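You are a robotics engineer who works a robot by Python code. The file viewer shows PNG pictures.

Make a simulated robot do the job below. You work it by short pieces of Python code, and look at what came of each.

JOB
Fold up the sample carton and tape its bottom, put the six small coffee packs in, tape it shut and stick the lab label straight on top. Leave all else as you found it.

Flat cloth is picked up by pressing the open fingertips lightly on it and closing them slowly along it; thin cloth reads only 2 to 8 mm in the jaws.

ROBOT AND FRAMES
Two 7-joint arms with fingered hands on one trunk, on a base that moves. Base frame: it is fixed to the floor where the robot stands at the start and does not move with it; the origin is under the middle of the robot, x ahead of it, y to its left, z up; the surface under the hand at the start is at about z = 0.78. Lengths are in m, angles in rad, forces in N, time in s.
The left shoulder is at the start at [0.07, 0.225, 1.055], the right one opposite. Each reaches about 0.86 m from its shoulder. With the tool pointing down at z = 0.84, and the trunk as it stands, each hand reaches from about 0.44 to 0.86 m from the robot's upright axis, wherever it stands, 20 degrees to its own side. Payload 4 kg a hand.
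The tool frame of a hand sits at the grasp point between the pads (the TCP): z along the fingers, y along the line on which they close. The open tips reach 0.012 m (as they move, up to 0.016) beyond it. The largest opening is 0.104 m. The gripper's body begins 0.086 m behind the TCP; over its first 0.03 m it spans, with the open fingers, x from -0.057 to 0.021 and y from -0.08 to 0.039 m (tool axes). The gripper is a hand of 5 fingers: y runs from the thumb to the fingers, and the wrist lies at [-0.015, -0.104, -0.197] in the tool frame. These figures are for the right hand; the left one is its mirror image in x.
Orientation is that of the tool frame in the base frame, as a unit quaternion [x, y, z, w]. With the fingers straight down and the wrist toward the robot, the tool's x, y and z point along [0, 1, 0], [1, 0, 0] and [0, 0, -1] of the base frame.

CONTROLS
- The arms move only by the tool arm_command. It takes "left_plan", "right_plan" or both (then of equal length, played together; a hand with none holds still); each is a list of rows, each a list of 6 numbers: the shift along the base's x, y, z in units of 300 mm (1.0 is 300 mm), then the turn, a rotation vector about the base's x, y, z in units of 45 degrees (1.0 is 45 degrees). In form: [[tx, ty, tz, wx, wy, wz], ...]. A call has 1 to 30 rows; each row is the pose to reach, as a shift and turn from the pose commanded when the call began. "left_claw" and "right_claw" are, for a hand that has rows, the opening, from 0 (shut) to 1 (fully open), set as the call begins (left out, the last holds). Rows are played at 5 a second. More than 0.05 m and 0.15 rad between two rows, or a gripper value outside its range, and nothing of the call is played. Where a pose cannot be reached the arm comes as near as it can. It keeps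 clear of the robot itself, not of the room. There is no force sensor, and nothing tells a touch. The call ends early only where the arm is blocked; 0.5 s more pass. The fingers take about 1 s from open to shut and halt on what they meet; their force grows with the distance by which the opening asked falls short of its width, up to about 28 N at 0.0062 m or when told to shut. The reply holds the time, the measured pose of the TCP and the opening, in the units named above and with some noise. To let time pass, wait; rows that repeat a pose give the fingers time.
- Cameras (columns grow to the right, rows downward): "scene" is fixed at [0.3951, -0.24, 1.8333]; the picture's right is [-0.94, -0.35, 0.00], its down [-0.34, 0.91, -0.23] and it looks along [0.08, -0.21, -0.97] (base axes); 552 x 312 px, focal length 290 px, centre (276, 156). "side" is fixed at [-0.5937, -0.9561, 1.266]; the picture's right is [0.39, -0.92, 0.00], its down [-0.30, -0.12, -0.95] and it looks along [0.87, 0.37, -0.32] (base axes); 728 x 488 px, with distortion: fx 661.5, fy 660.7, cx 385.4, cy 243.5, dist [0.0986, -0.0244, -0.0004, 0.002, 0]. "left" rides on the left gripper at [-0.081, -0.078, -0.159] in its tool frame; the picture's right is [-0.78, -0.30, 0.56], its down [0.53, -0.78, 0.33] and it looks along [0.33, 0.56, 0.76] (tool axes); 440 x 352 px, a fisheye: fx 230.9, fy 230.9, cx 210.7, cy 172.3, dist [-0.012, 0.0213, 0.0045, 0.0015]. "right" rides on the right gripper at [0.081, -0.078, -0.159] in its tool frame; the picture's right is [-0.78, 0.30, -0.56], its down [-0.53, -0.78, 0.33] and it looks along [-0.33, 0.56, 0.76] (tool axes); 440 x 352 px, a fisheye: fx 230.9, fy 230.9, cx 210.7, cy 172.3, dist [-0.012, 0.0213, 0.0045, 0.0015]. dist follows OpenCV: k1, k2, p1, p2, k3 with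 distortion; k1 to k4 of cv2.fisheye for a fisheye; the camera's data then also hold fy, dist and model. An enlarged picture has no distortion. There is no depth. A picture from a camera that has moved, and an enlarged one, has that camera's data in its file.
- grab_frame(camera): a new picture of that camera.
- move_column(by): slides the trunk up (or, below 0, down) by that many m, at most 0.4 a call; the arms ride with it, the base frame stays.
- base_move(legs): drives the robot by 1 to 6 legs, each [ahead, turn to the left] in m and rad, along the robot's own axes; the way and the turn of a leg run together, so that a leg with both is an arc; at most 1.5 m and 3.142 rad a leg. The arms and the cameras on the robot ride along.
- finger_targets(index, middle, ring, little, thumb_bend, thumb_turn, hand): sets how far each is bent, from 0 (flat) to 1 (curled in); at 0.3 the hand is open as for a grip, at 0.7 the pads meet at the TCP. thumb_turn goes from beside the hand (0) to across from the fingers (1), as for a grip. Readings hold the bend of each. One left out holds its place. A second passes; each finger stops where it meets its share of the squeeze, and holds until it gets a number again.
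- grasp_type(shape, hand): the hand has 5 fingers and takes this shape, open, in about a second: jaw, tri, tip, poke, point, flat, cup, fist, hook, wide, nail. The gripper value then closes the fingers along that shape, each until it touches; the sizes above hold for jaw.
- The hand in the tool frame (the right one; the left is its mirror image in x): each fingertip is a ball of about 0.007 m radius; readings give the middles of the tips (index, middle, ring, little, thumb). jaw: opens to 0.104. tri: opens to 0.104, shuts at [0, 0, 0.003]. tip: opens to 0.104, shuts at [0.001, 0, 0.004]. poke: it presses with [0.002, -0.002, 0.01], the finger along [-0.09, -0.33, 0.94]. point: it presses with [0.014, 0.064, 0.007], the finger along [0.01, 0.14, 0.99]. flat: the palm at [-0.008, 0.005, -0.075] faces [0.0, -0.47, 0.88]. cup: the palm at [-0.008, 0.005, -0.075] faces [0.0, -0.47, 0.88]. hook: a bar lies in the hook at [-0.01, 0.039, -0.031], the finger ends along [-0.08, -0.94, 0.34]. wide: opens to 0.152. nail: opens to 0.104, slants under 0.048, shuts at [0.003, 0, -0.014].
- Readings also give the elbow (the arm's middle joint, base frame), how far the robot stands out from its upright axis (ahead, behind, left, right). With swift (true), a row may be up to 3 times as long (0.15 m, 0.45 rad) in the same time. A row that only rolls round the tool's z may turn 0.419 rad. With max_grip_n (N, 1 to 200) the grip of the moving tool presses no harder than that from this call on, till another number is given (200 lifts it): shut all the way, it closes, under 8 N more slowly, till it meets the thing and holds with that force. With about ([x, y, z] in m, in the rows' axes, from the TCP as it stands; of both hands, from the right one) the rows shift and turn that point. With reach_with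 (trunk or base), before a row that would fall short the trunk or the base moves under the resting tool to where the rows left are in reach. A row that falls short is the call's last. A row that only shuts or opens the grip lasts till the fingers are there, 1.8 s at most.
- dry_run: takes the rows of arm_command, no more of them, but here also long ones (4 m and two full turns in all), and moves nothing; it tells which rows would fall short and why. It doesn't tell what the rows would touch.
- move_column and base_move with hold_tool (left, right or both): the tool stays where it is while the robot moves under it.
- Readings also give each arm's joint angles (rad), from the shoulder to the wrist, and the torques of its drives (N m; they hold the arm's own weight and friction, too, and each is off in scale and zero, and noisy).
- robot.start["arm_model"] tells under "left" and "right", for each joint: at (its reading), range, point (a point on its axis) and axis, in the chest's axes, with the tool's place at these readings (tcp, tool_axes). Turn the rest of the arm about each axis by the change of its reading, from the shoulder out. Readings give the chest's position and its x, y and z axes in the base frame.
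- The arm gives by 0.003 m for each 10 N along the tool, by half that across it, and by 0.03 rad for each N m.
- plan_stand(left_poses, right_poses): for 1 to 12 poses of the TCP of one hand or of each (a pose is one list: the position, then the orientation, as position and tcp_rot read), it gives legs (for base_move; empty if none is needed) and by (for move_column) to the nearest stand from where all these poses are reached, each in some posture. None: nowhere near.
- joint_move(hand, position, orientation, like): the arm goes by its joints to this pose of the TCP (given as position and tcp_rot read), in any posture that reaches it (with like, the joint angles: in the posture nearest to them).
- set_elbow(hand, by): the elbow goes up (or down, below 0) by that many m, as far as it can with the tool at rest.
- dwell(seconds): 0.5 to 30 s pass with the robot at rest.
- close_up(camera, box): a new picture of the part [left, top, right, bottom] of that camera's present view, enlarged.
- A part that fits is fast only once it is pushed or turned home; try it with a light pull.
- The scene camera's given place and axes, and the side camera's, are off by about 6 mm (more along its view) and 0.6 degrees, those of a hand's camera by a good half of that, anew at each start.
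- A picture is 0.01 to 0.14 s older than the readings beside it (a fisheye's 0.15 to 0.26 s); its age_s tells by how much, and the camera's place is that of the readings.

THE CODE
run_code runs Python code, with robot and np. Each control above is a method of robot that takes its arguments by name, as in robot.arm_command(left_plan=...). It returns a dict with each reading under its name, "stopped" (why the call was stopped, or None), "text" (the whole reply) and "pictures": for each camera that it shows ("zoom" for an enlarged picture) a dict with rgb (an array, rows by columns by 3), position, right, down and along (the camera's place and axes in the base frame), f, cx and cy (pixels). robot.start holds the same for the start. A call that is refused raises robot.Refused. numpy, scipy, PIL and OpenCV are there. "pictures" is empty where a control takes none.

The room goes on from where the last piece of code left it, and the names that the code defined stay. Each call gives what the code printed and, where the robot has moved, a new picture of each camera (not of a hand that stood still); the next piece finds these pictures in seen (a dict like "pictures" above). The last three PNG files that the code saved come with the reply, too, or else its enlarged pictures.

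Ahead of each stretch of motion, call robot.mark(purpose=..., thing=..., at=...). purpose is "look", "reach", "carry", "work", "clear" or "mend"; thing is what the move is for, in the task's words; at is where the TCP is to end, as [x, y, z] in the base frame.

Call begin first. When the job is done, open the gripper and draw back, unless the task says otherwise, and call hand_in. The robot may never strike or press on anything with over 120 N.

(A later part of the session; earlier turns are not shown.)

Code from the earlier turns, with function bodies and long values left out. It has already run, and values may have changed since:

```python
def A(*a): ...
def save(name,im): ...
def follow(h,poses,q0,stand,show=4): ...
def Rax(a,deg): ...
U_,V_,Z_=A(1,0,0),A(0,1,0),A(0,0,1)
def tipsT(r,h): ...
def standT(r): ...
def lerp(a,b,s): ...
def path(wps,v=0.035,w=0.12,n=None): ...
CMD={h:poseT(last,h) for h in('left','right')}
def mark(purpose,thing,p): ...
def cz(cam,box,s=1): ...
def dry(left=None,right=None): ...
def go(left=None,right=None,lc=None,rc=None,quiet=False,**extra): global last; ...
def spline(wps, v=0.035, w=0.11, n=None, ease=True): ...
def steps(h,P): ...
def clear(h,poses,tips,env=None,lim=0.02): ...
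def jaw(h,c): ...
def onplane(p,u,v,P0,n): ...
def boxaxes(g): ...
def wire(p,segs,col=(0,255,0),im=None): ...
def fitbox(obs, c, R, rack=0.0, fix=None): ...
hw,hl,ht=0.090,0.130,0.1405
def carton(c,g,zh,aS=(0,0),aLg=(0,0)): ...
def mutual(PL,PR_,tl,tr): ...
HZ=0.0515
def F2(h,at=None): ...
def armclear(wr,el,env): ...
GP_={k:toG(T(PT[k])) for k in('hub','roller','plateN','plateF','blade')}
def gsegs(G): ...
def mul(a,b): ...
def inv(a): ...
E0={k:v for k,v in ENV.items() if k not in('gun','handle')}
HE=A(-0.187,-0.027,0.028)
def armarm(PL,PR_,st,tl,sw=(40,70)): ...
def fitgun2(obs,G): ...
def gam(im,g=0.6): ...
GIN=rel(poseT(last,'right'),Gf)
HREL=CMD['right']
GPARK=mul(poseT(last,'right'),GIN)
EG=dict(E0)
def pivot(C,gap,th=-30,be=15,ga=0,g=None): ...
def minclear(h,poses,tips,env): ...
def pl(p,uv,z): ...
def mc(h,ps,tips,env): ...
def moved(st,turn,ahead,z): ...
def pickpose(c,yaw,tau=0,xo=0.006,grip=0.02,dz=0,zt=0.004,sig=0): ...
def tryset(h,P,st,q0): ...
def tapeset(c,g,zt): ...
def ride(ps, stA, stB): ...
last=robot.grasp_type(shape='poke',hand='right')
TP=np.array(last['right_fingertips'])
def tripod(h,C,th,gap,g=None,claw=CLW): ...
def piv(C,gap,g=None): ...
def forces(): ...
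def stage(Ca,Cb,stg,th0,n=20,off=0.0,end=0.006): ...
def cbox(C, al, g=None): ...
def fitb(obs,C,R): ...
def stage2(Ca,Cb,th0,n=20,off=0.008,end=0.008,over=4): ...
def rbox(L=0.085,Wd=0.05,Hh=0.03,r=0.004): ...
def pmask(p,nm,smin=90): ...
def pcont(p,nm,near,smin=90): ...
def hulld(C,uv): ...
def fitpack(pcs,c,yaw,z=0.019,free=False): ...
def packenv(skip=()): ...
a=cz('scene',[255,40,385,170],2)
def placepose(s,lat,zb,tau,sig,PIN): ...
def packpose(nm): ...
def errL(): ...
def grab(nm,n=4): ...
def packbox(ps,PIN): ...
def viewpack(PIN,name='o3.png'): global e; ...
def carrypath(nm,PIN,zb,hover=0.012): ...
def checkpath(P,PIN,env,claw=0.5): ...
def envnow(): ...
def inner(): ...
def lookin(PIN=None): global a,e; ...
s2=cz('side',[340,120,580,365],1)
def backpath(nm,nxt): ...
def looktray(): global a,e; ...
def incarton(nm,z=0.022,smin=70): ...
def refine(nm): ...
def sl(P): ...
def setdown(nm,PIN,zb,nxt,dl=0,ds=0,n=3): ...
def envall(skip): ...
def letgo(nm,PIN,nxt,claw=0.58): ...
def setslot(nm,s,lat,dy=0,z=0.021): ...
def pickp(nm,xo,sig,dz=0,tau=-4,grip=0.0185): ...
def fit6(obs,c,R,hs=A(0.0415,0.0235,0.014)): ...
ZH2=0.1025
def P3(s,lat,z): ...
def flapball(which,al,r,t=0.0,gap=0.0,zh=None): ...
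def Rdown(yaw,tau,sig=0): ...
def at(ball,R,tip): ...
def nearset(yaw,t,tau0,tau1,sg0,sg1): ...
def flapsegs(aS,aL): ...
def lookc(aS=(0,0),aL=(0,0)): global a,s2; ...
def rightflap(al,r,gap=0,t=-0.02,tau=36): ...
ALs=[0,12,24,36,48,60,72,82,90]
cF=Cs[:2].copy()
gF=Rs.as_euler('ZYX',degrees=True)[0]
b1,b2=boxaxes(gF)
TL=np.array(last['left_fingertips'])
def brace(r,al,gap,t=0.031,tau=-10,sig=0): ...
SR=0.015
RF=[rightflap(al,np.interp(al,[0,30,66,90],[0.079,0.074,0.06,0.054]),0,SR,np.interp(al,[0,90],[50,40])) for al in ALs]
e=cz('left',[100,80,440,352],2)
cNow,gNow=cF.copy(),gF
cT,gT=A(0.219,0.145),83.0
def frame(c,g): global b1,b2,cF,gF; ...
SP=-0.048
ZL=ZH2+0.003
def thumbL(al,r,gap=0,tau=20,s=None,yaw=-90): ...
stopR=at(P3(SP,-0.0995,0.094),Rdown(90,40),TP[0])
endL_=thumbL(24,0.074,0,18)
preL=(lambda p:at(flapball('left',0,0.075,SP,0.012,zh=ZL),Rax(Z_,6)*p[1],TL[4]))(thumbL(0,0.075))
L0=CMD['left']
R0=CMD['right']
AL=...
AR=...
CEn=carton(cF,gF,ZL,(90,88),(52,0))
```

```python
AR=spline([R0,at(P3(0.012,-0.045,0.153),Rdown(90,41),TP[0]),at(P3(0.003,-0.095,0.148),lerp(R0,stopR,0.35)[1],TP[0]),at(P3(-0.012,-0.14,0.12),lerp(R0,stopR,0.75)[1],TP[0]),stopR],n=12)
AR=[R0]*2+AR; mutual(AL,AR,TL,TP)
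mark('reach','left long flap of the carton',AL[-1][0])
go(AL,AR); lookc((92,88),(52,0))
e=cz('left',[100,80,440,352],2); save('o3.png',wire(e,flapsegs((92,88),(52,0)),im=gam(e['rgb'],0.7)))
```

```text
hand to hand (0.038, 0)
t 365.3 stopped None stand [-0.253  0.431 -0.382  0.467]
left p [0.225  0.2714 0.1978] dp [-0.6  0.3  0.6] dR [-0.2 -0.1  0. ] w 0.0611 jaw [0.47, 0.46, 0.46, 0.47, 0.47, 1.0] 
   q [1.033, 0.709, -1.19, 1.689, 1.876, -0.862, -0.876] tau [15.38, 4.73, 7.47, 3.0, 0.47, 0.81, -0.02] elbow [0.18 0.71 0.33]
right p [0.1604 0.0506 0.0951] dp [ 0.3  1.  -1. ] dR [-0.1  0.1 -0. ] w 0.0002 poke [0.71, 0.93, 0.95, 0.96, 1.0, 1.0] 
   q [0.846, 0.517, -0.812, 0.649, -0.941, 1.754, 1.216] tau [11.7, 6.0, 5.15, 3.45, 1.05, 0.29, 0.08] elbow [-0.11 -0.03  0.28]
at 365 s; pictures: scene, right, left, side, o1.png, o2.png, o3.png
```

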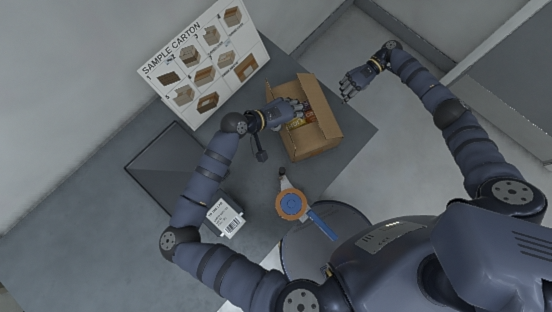

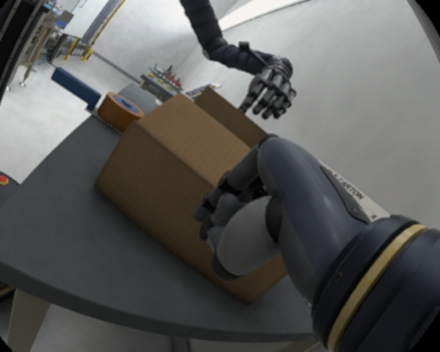

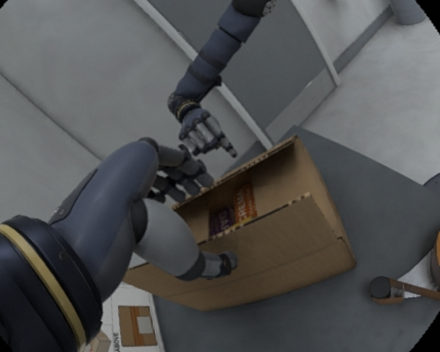

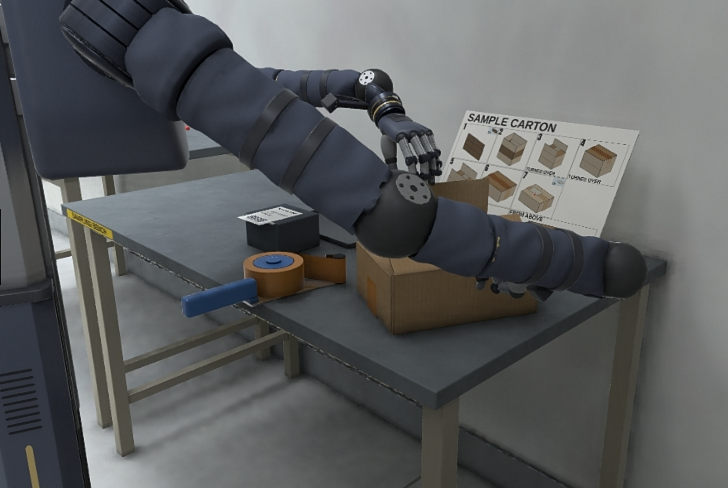

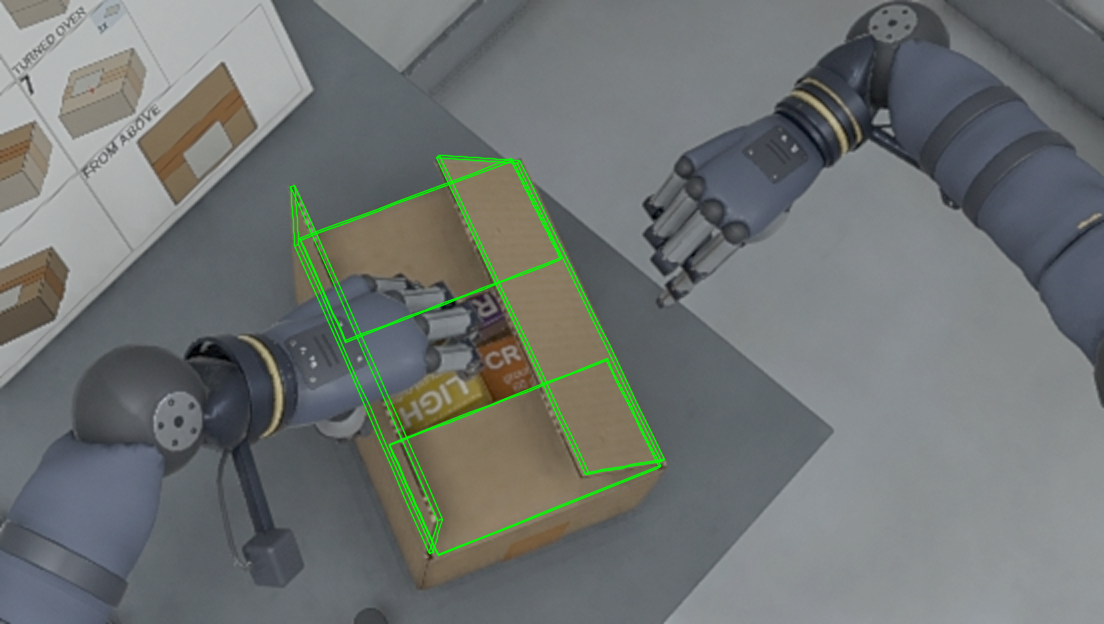

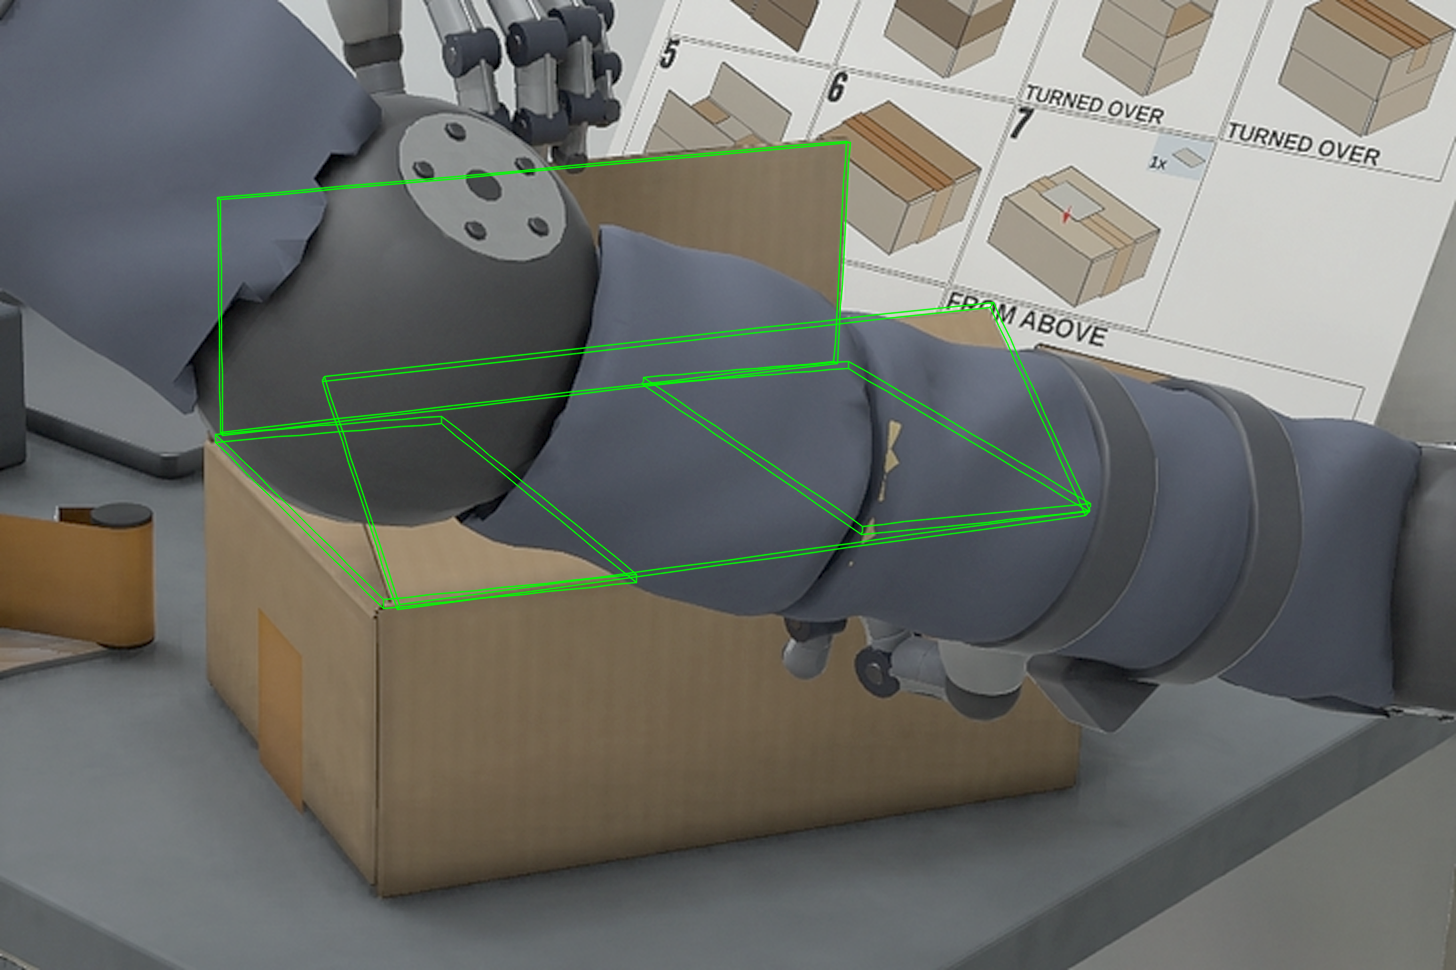

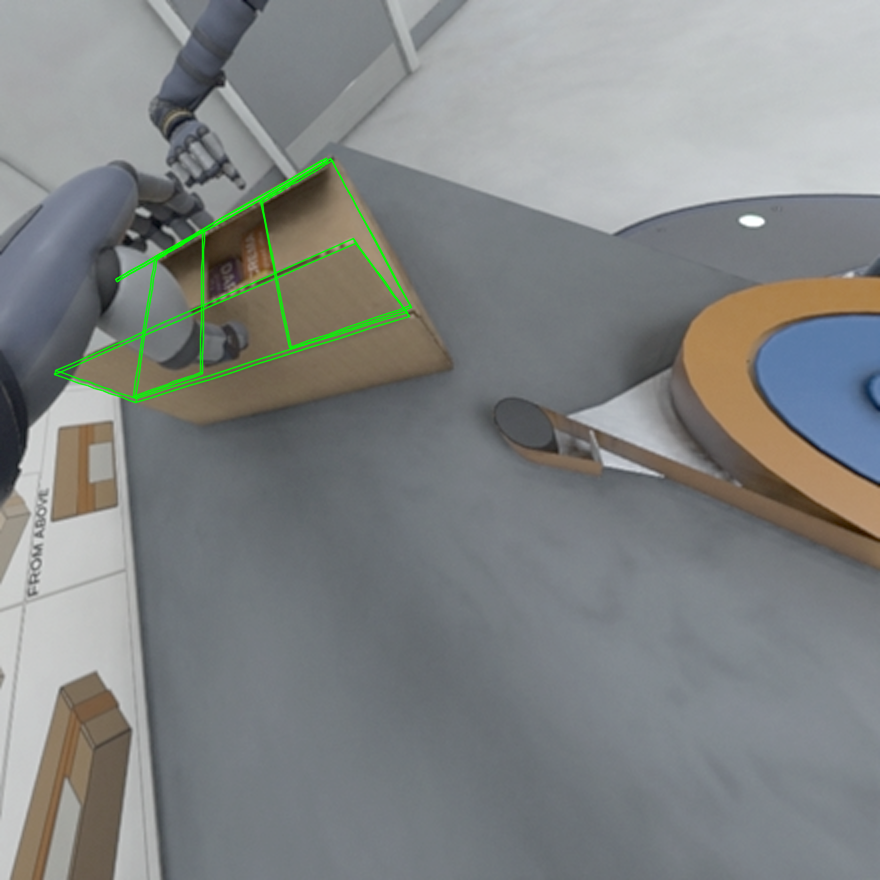

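```python
frame(cT,gT); mid=thumbL(12,0.076,0,20)
PL=spline([CMD['left'],mid,endL_],n=9); print(steps('left',PL)); mutual(PL,[CMD['right']],TL,TP)
mark('work','long flaps of the carton',PL[-1][0])
go(PL); print(F2('left'),F2('right')); lookc((92,88),(54,24))
e=cz('left',[100,80,440,352],2); save('o3.png',wire(e,flapsegs((92,88),(54,24)),im=gam(e['rgb'],0.7)))
```

```text
(np.float64(0.0144), 0.033)
hand to hand (0.091, 8)
t 367.5 stopped None stand [-0.252  0.43  -0.382  0.465]
left p [0.1727 0.1828 0.1936] dp [-2.3  1.9  1.6] dR [ 0.2 -0.  -0. ] w 0.0644 jaw [0.46, 0.46, 0.46, 0.47, 0.45, 0.99] 
   q [1.134, 0.518, -1.382, 1.792, 1.306, -0.665, -0.134] tau [14.56, 0.71, 8.18, 2.75, 0.03, 1.79, -0.02] elbow [0.2  0.65 0.34]
right p [0.1608 0.0504 0.0953] dp [ 0.7  0.9 -0.8] dR [-0.2 -0.  -0.2] w 0.0002 poke [0.72, 0.93, 0.95, 0.96, 1.0, 1.0] 
   q [0.846, 0.518, -0.81, 0.653, -0.941, 1.754, 1.22] tau [11.59, 3.87, 4.57, 4.06, 1.11, 0.43, 0.15] elbow [-0.12 -0.03  0.28]
(array([ 0.5, -4.5,  0.3]), array([0.8, 2.8, 2.6])) (array([-0.2,  2.8, -0.6]), array([0.6, 2.3, 1.1]))
at 367 s; pictures: scene, left, side, o1.png, o2.png, o3.png
```

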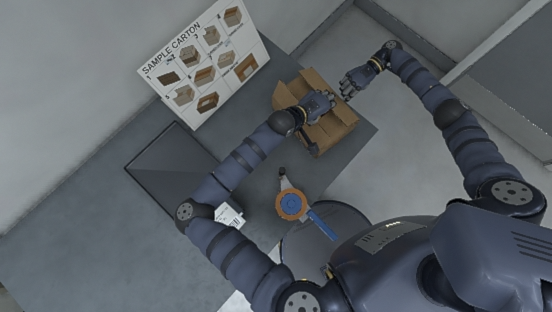

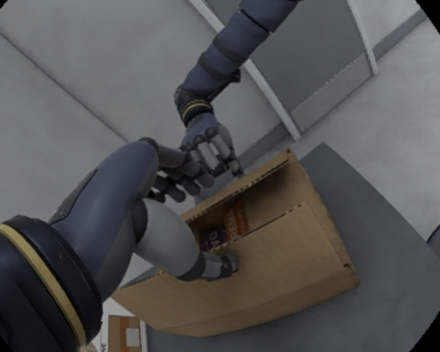

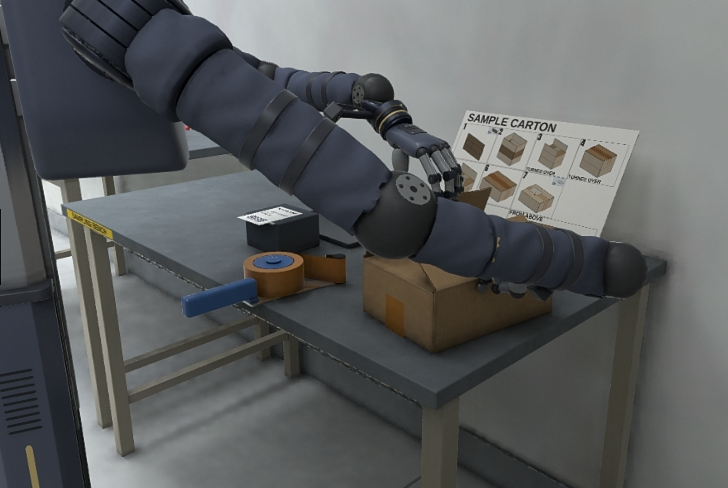

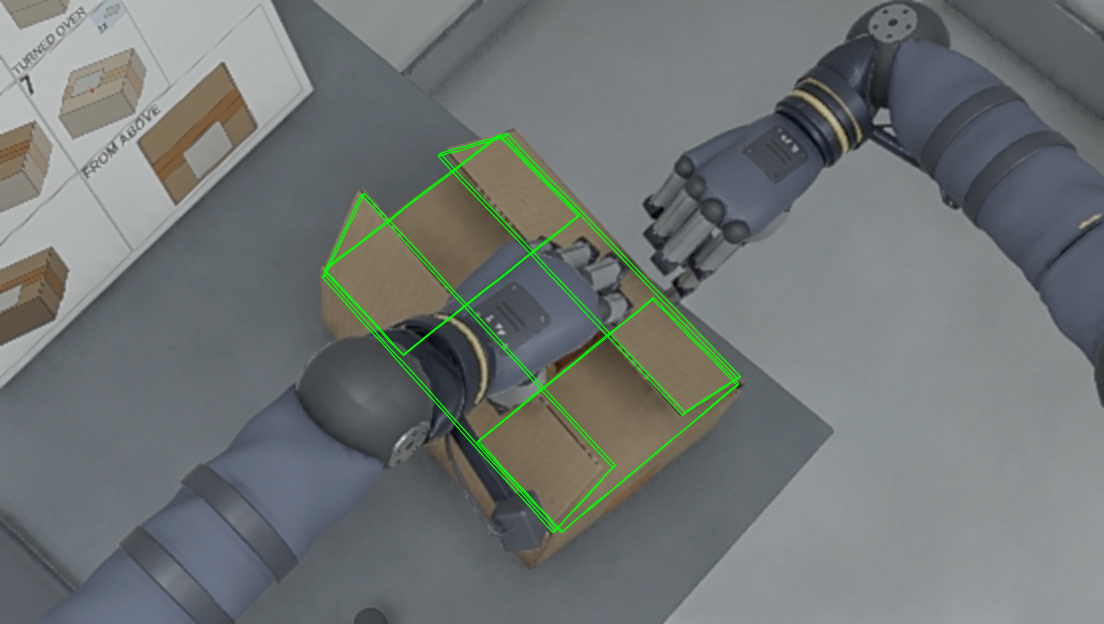

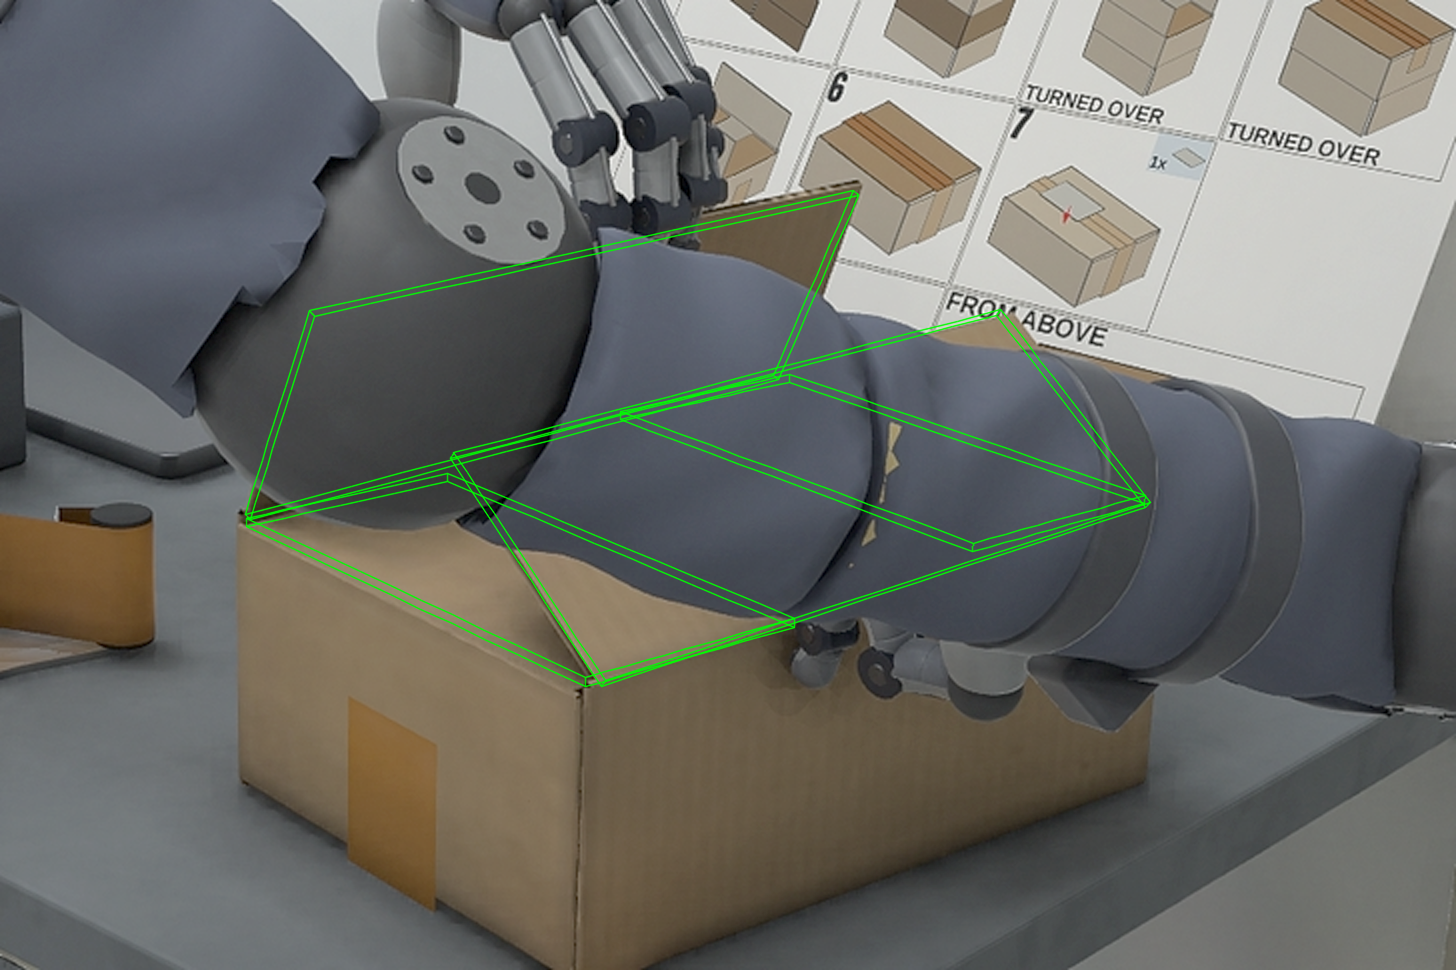

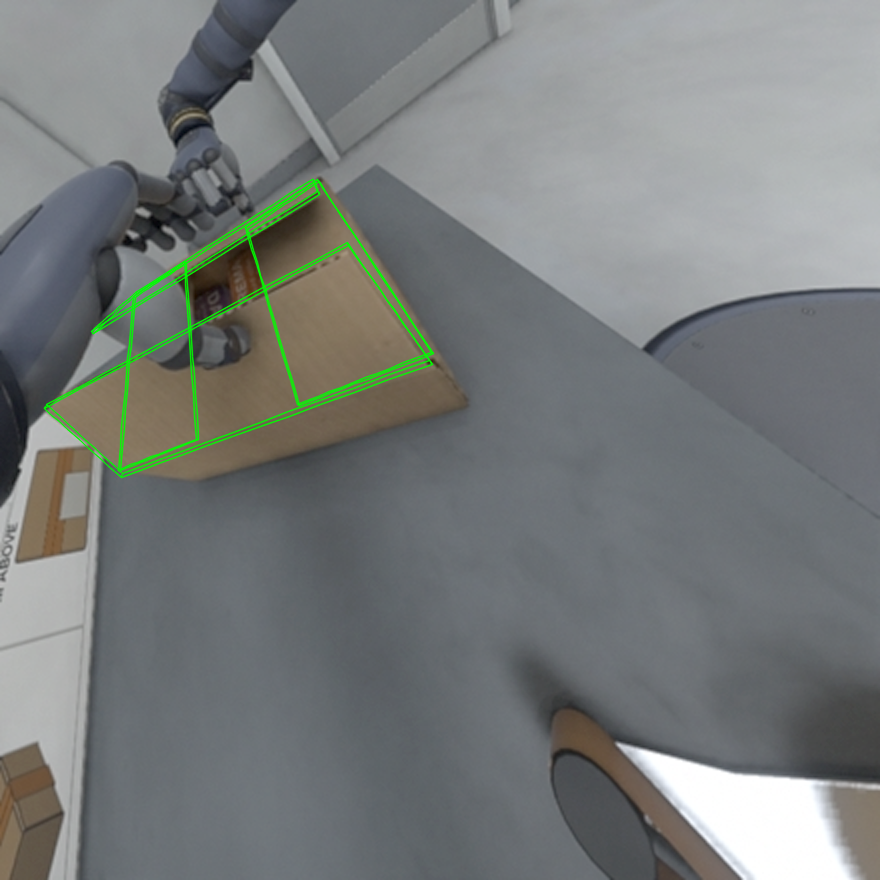

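```python
frame(A(0.2198,0.1445),82.3)
PL=[thumbL(al,r,gp,tau) for al,r,gp,tau in((33,0.072,0,17),(43,0.068,0,14),(53,0.063,0,11),(63,0.058,0,7),(73,0.054,-0.001,4),(82,0.052,-0.003,1),(90,0.051,-0.006,0),(90,0.051,-0.007,0))]
for ps in PL: print([sl(t)[1:]+(round(float(t[2]),3),) for t in (ps[0]+ps[1].apply(TL))[[1,4]]])
print(steps('left',PL)); mutual(PL,[CMD['right']],TL,TP)
go(PL); print(F2('left'),F2('right'),[sl(t)+(round(float(t[2]),4),) for t in tipsT(last,'left')]); lookc((92,90),(90,90))
e=cz('left',[100,80,440,352],2); save('o3.png',wire(e,flapsegs((92,90),(90,90)),im=gam(e['rgb'],0.7)))
```

```text
[(-0.0171, 0.193), (0.0579, 0.171)]
[(-0.0262, 0.18), (0.0498, 0.161)]
[(-0.0321, 0.165), (0.0448, 0.15)]
[(-0.0356, 0.149), (0.0422, 0.139)]
[(-0.0376, 0.134), (0.0406, 0.128)]
[(-0.039, 0.119), (0.0393, 0.118)]
[(-0.0393, 0.108), (0.039, 0.108)]
[(-0.0393, 0.107), (0.039, 0.107)]
(np.float64(0.0145), 0.07)
hand to hand (0.025, 7)
t 369.6 stopped None stand [-0.254  0.43  -0.382  0.464]
left p [0.1718 0.1459 0.1184] dp [-0.2 -3.8  8.3] dR [-0.4 -0.2 -0. ] w 0.0607 jaw [0.45, 0.48, 0.46, 0.47, 0.46, 1.0] 
   q [1.176, 0.248, -1.503, 1.494, 1.25, -0.859, -0.103] tau [11.26, 2.99, 2.68, 0.75, -0.32, -0.33, -0.07] elbow [0.2  0.56 0.34]
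right p [0.1594 0.0491 0.0948] dp [-0.8 -0.4 -1.3] dR [-0.3 -0.  -0.3] w 0.0002 poke [0.71, 0.93, 0.95, 0.96, 1.0, 1.0] 
   q [0.846, 0.518, -0.812, 0.651, -0.942, 1.754, 1.218] tau [12.11, 2.39, 5.15, 4.71, 1.63, 0.4, 0.14] elbow [-0.12 -0.03  0.28]
(array([  0.7,  -0.2, -11.5]), array([0.7, 1.8, 3. ])) (array([0.9, 4.6, 0.9]), array([0.6, 2.3, 1.1])) [(-0.0543, -0.044, 0.1146), (-0.0366, -0.0403, 0.1147), (-0.0198, -0.0439, 0.1181), (-0.0056, -0.0455, 0.1308), (-0.0471, 0.0326, 0.1155)]
at 370 s; pictures: scene, left, side, o1.png, o2.png, o3.png
```

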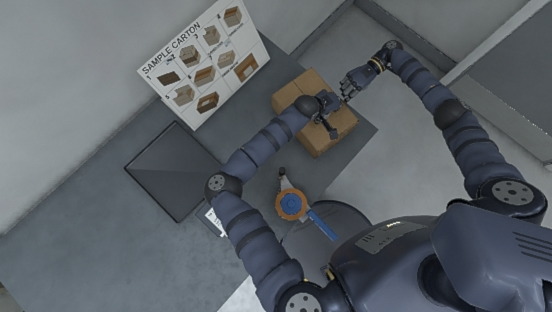

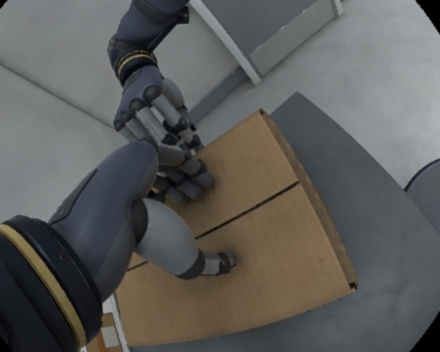

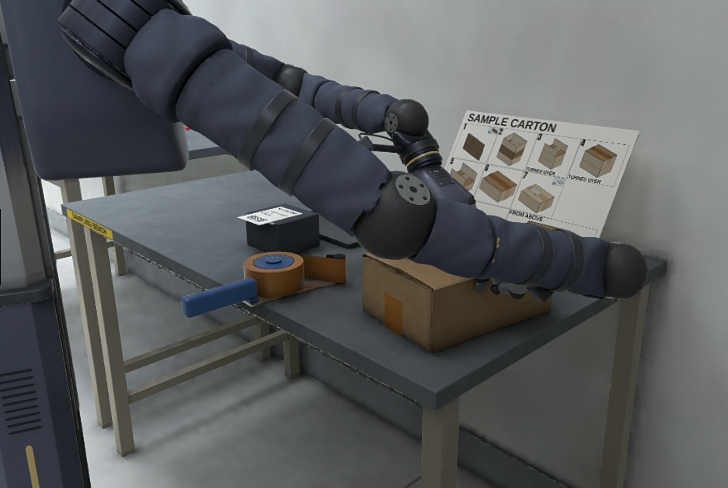

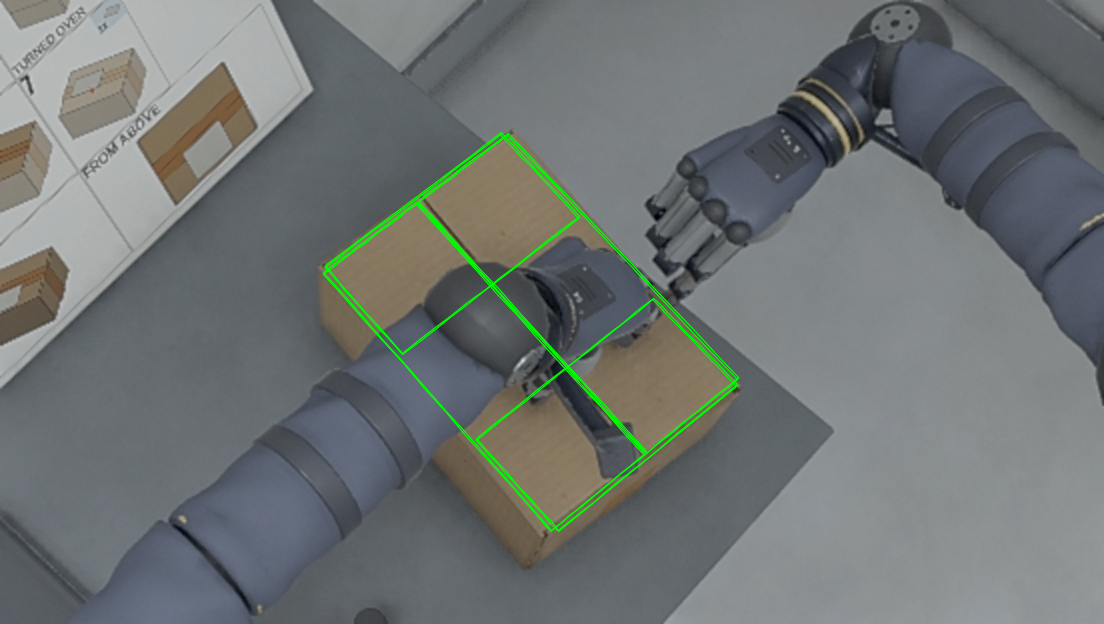

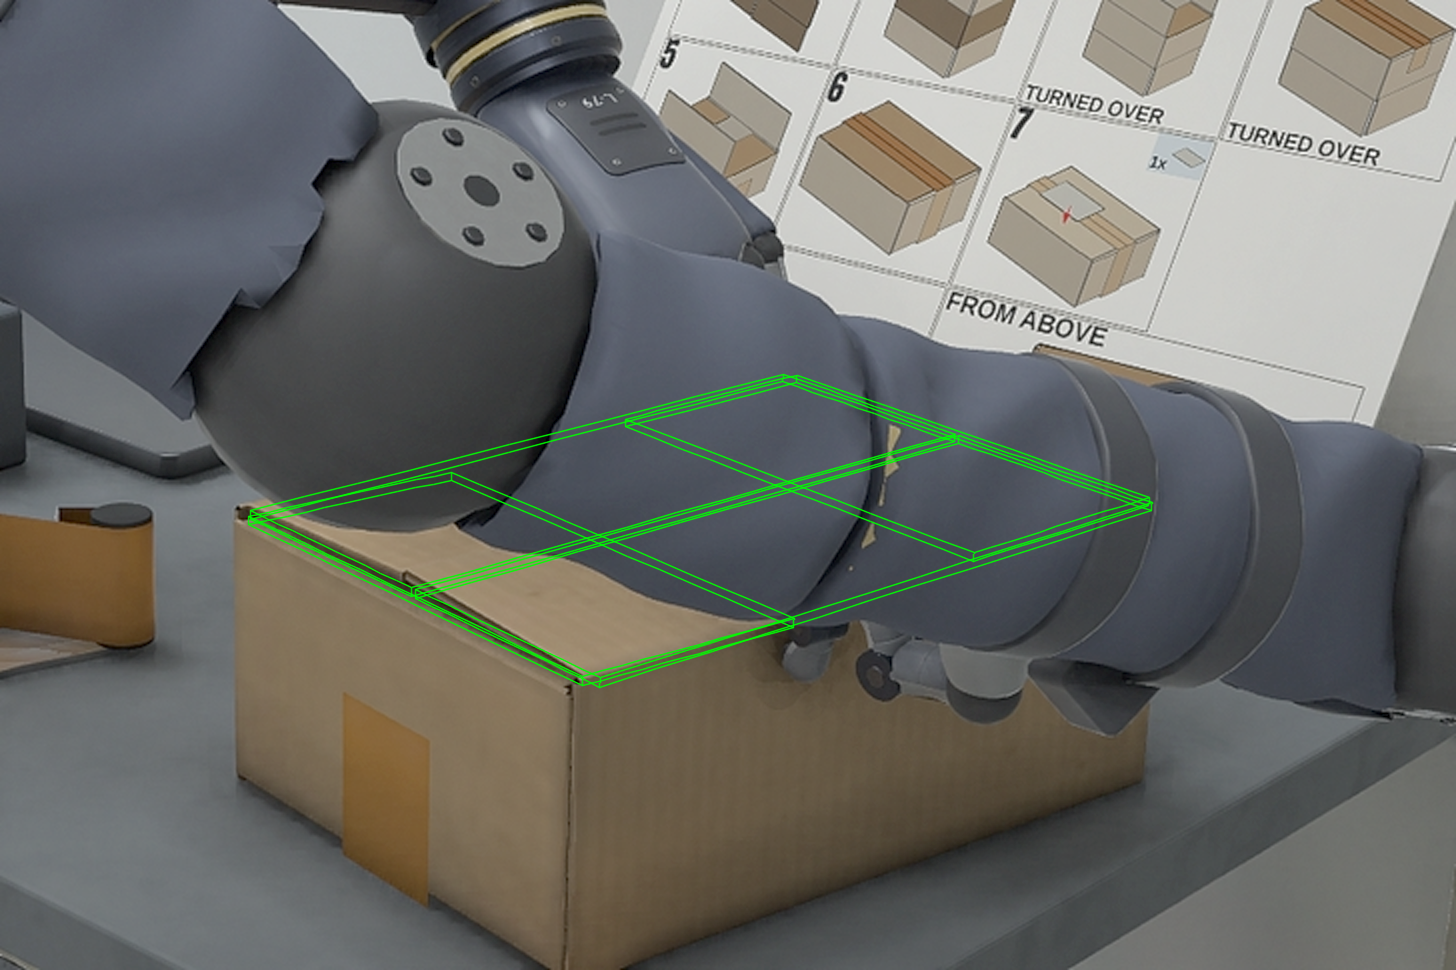

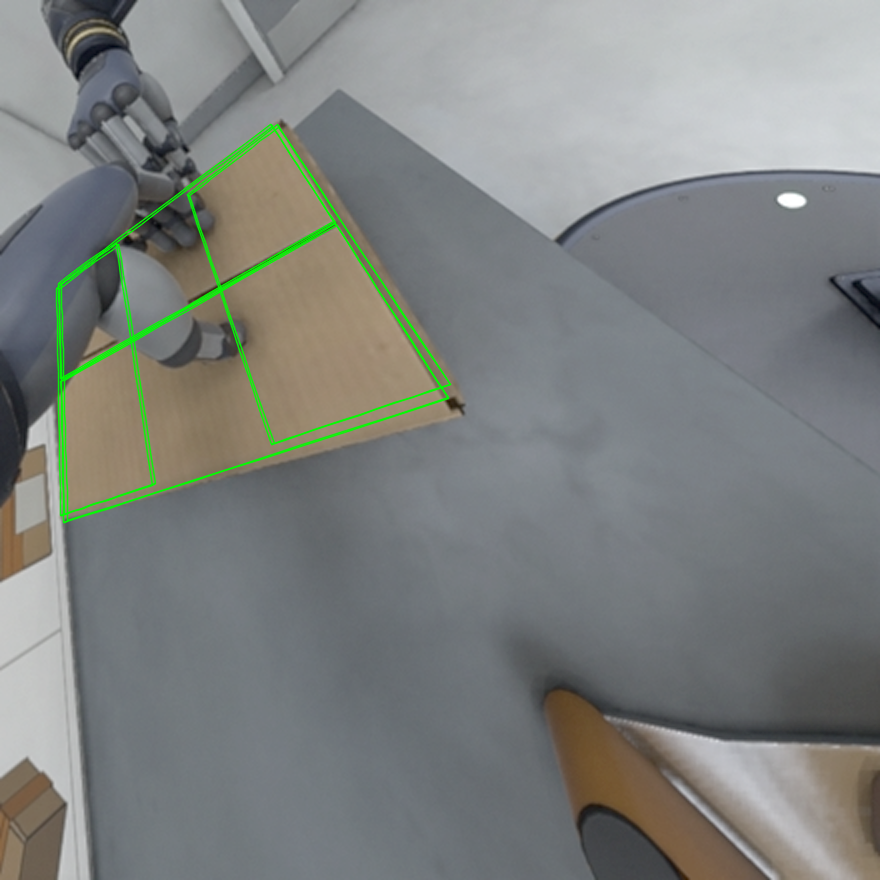

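```python
obs=[(a,(546,534),(hw,hl,HZ+0.002)),(a,(738,386),(-hw,hl,HZ+0.002)),(a,(510,132),(-hw,-hl,HZ+0.002)),(a,(323,267),(hw,-hl,HZ+0.002)),(a,(528,568),(hw+0.002,hl+0.002,-HZ)),
     (s2,(570,688),(-hw,hl,HZ+0.001)),(s2,(241,510),(hw,hl,HZ+0.001)),(s2,(240,779),(hw+0.001,hl+0.001,-HZ)),(s2,(1143,783),(-hw-0.002,-hl-0.001,-HZ)),(e,(457,405),(hw,hl,HZ+0.002)),(e,(284,123),(-hw,hl,HZ+0.002))]
Cs,Rs,rk=fitbox(obs,A(cF[0],cF[1],0.0515),Rax(Z_,gF),fix='table'); frame(Cs,Rs.as_euler('ZYX',degrees=True)[0])
for uv in((343,692),(429,740)): print('bottom tail top corner',(lambda P:(sl(P),P[2].round(4)))(onplane(s2,*uv,P3(-0.134,0,0),b1)))
ag=cz('scene',[255,160,350,250],2); sg=cz('side',[170,235,360,330],2)
save('o1.png',wire(ag,gsegs(GPARK),im=gam(ag['rgb'],0.7))); save('o2.png',wire(sg,gsegs(GPARK),im=gam(sg['rgb'],0.7)))
```

```text
centre [0.2196 0.1454 0.0509] yaw,pitch,roll [80.8 -0.  -0. ] rack -0.3 res mm [ 1.1  0.2  1.5  1.1  0.9 -0.6 -0.8 -1.7 -0.4  2.8  1.6 -2.3  0.4 -0.2  0.2  2.1 -1.8 -0.3  0.2  1.9 -2.6 -0.4]
bottom tail top corner ((-0.134, 0.0244), np.float64(0.0597))
bottom tail top corner ((-0.134, -0.0227), np.float64(0.0598))
at 370 s; pictures: o1.png, o2.png
```

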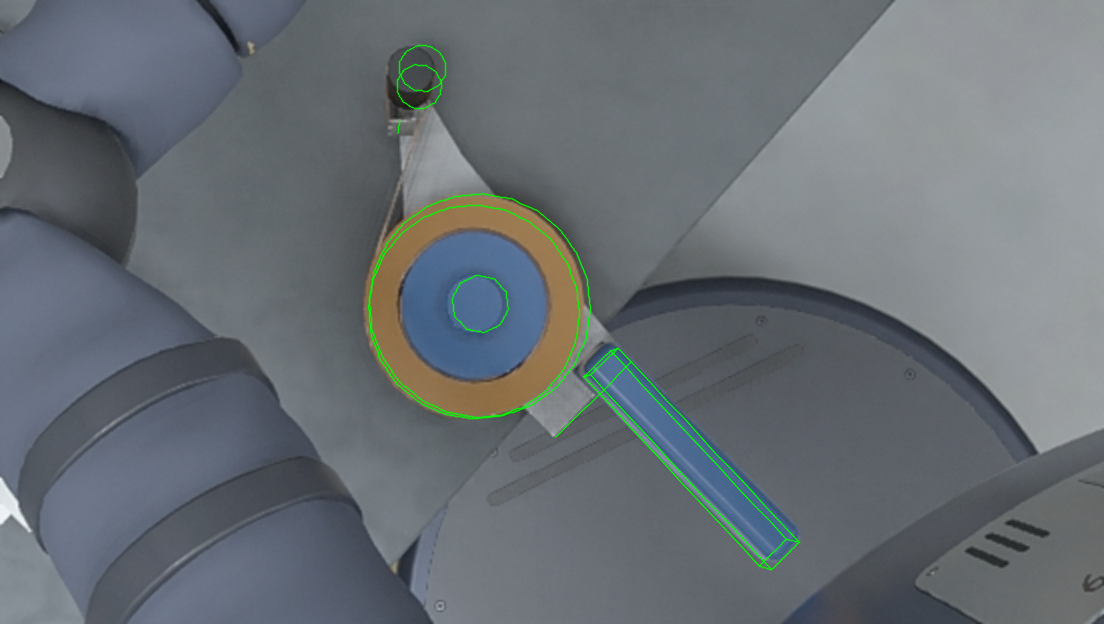

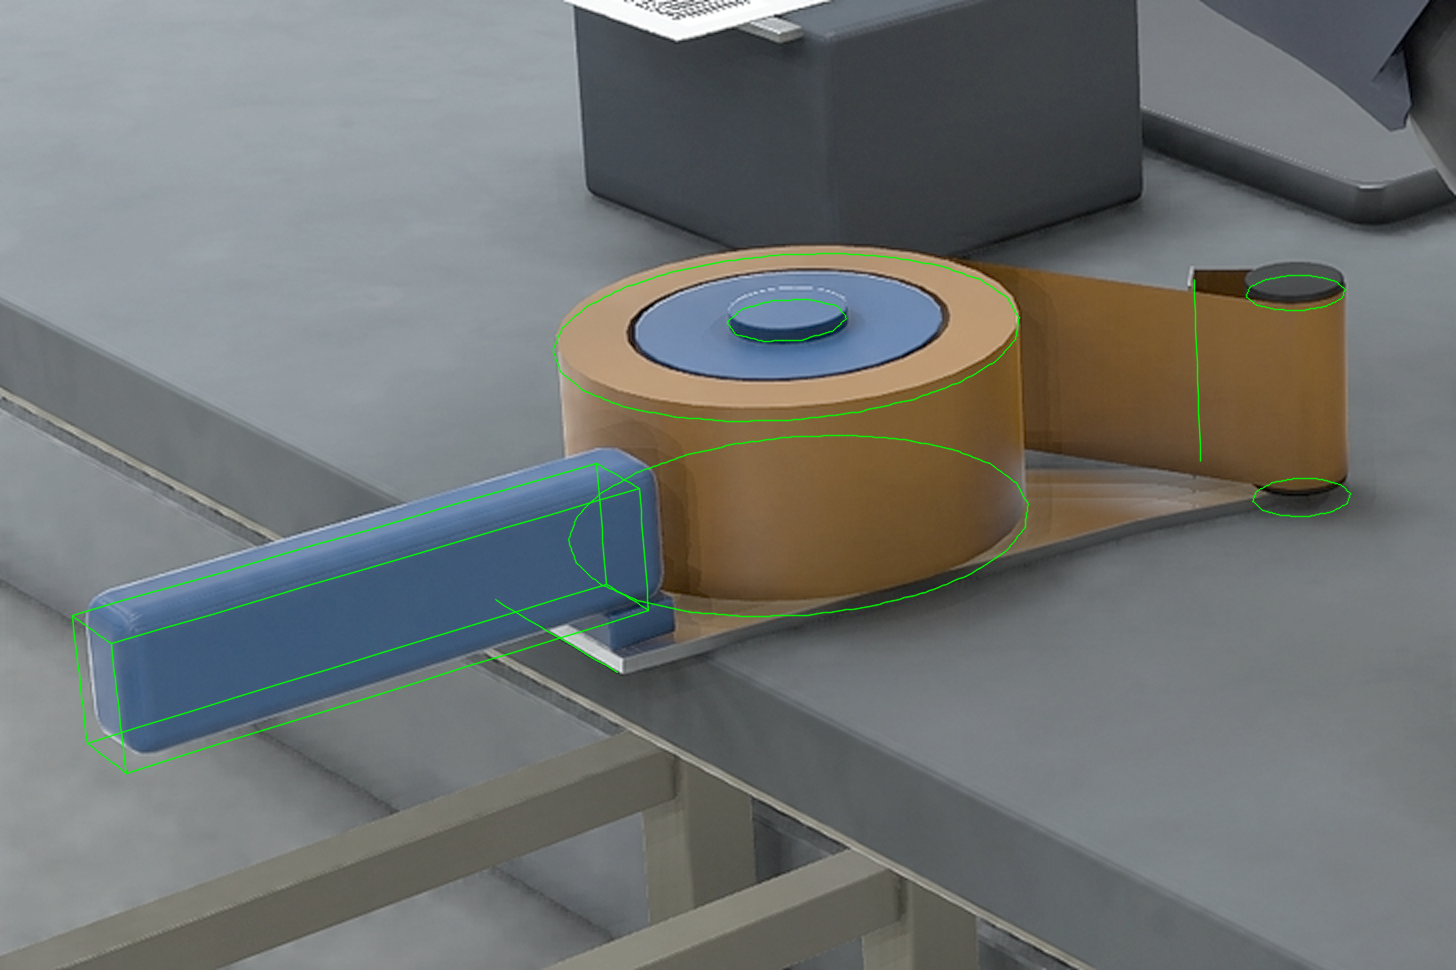

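```python
obs=[(ag,(474,304),GP_['hub']),(ag,(410,70),GP_['roller']),(ag,(556,436),GP_['plateF']),(sg,(787,309),GP_['hub']),(sg,(1295,281),GP_['roller']),(sg,(624,661),GP_['plateN']),(sg,(114,676),HE)]
Gk=fitgun2(obs,GPARK); print(Gk[0],Gk[1].as_euler('ZYX',degrees=True))
HG=mul(Gk,inv(GIN)); HG=(HG[0]+A(0,0,0.001),HG[1]); zt=HG[1].apply([0,0,1]); print(HG[0],HREL[0])
R0=CMD['right']; back=(R0[0]-b2*0.05+b1*0.035+A(0,0,0.03),R0[1])
P1=spline([R0,(R0[0]-b2*0.018,R0[1]),back],n=4)
preG=(HG[0]-zt*0.085,HG[1])
P2=spline([back,(A(0.0,0.05,0.14),lerp(back,preG,0.4)[1]),(A(-0.07,0.24,0.135),lerp(back,preG,0.8)[1]),(HG[0]-zt*0.14,HG[1]),preG],v=0.042)
print(len(P2),steps('right',P1+P2)); JR=jaw('right',1.0); CEc=carton(cF,gF,ZL,(90,90),(90,90)); EG2={**EG,**CEc}
clear('right',path([back]+P2,n=2),JR,env=EG2,lim=0.03); mutual([CMD['left']],P1+P2+[HG],TL,JR); armarm([CMD['left']],P1+P2+[HG],standT(last),TL)
dry(right=P1+P2+[HG]); q,w_,out=follow('right',P1+P2+[HG],last['right_joint angles'],standT(last),show=4); print(min(armclear(o[2][5],o[2][3],CEc) for o in out))
```

```text
shift mm [ 1.9 -1.3  3.3] rot deg [-0.7  0.9  1.5] res mm [ 0.2  0.3  0.5  0.1 -0.6  0.2  0.1  0.5 -0.4  0.   0.2 -0.4  0.5  0.1]
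[ 0.0565  0.4439 -0.0006] [-2.8331  0.266  -0.7306]
[-0.0822  0.4483 -0.0266] [-0.0834  0.4506 -0.0307]
15 (np.float64(0.0488), 0.05)
right clearance {}
hand to hand (0.004, 0)
left hand to right forearm (0.065, 16, 40)
every row is in reach
right fingertips at the last pose, as now bent (base frame): [[0.247, -0.27, 0.751], [0.252, -0.297, 0.794], [0.266, -0.306, 0.801], [0.277, -0.312, 0.806], [0.238, -0.291, 0.788]]
right 0 err 0.0000 [ 0.9   0.51 -0.86  0.54 -0.92  1.81  1.17] mrg 0.20 elbow [-0.1  -0.03  0.29] wrist [ 0.15 -0.17  0.18]
right 4 err 0.0000 [ 0.81  0.81 -0.97  0.97 -0.72  1.72  1.24] mrg 0.29 elbow [-0.19 -0.08  0.31] wrist [ 0.09 -0.2   0.22]
right 8 err 0.0000 [ 0.66  1.15 -1.05  1.6  -0.68  1.46  1.23] mrg 0.55 elbow [-0.29 -0.11  0.35] wrist [ 0.   -0.12  0.25]
right 12 err 0.0000 [ 0.62  1.09 -1.2   2.14 -1.    1.03  1.54] mrg 0.38 elbow [-0.28 -0.11  0.33] wrist [-0.03  0.06  0.26]
right 16 err 0.0000 [ 0.64  0.68 -1.43  2.15 -1.49  0.85  1.96] mrg 0.37 elbow [-0.19 -0.04  0.25] wrist [-0.03  0.22  0.23]
right 19 err 0.0000 [ 0.45  0.46 -1.51  1.76 -1.55  0.76  1.71] mrg 0.75 elbow [-0.2   0.03  0.19] wrist [-0.03  0.28  0.11]
(0.096, 'wallL')
at 370 s; pictures: scene, side
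```

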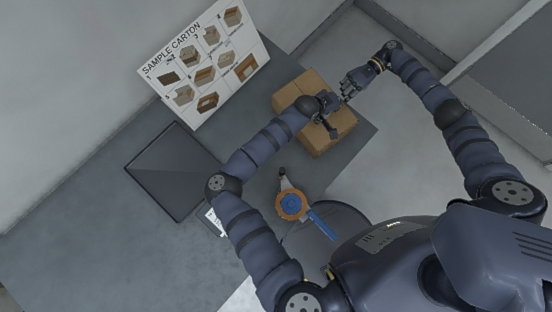

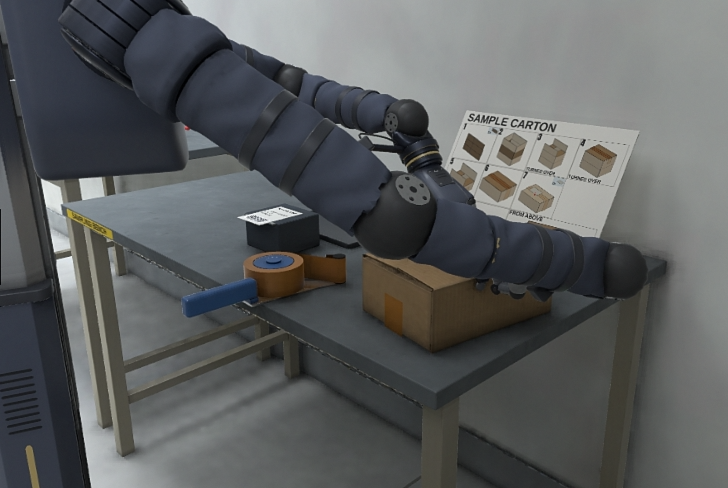

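```python
mark('reach','tape gun',HG[0])
go(right=P1,quiet=True); last=robot.grasp_type(shape='jaw',hand='right')
go(right=P2)
ag=cz('scene',[255,160,350,250],2); sg=cz('side',[150,215,360,350],2)
JR=np.array(last['right_fingertips']); print(JR)
save('o1.png',wire(ag,gsegs(Gk),im=gam(ag['rgb'],0.7))); save('o2.png',wire(sg,gsegs(Gk),im=gam(sg['rgb'],0.7)))
r2=cz('right',[110,110,330,330],2); save('o3.png',wire(r2,gsegs(Gk),im=gam(r2['rgb'],0.7)))
```

```text
t 375.4 stopped None stand [-0.255  0.431 -0.382  0.467]
left p [0.1705 0.1466 0.1172] dp [-1.4 -3.1  7.1] dR [-0.3 -0.  -0. ] w 0.0576 jaw [0.48, 0.47, 0.46, 0.47, 0.48, 1.0] 
   q [1.169, 0.248, -1.506, 1.489, 1.251, -0.855, -0.108] tau [12.93, 2.34, 3.91, 1.32, -0.16, 0.08, -0.13] elbow [0.2  0.56 0.34]
right p [-0.0774  0.4126  0.0496] dp [ 0.1  1.1 -0.2] dR [ 0.  -0.1 -0.2] w 0.0968 jaw [0.33, 0.3, 0.3, 0.31, 0.35, 0.98] 
   q [0.288, 0.55, -1.171, 2.012, -1.677, 1.044, 1.859] tau [4.1, 1.55, 3.62, 6.88, 0.81, -0.3, 0.03] elbow [-0.25  0.02  0.19]
[[ 0.0064  0.0545  0.0042]
 [-0.0111  0.059   0.0042]
 [-0.0266  0.0598 -0.0001]
 [-0.0437  0.0569 -0.0191]
 [ 0.0002 -0.0588  0.0006]]
at 378 s; pictures: scene, right, left, side, o1.png, o2.png, o3.png
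```

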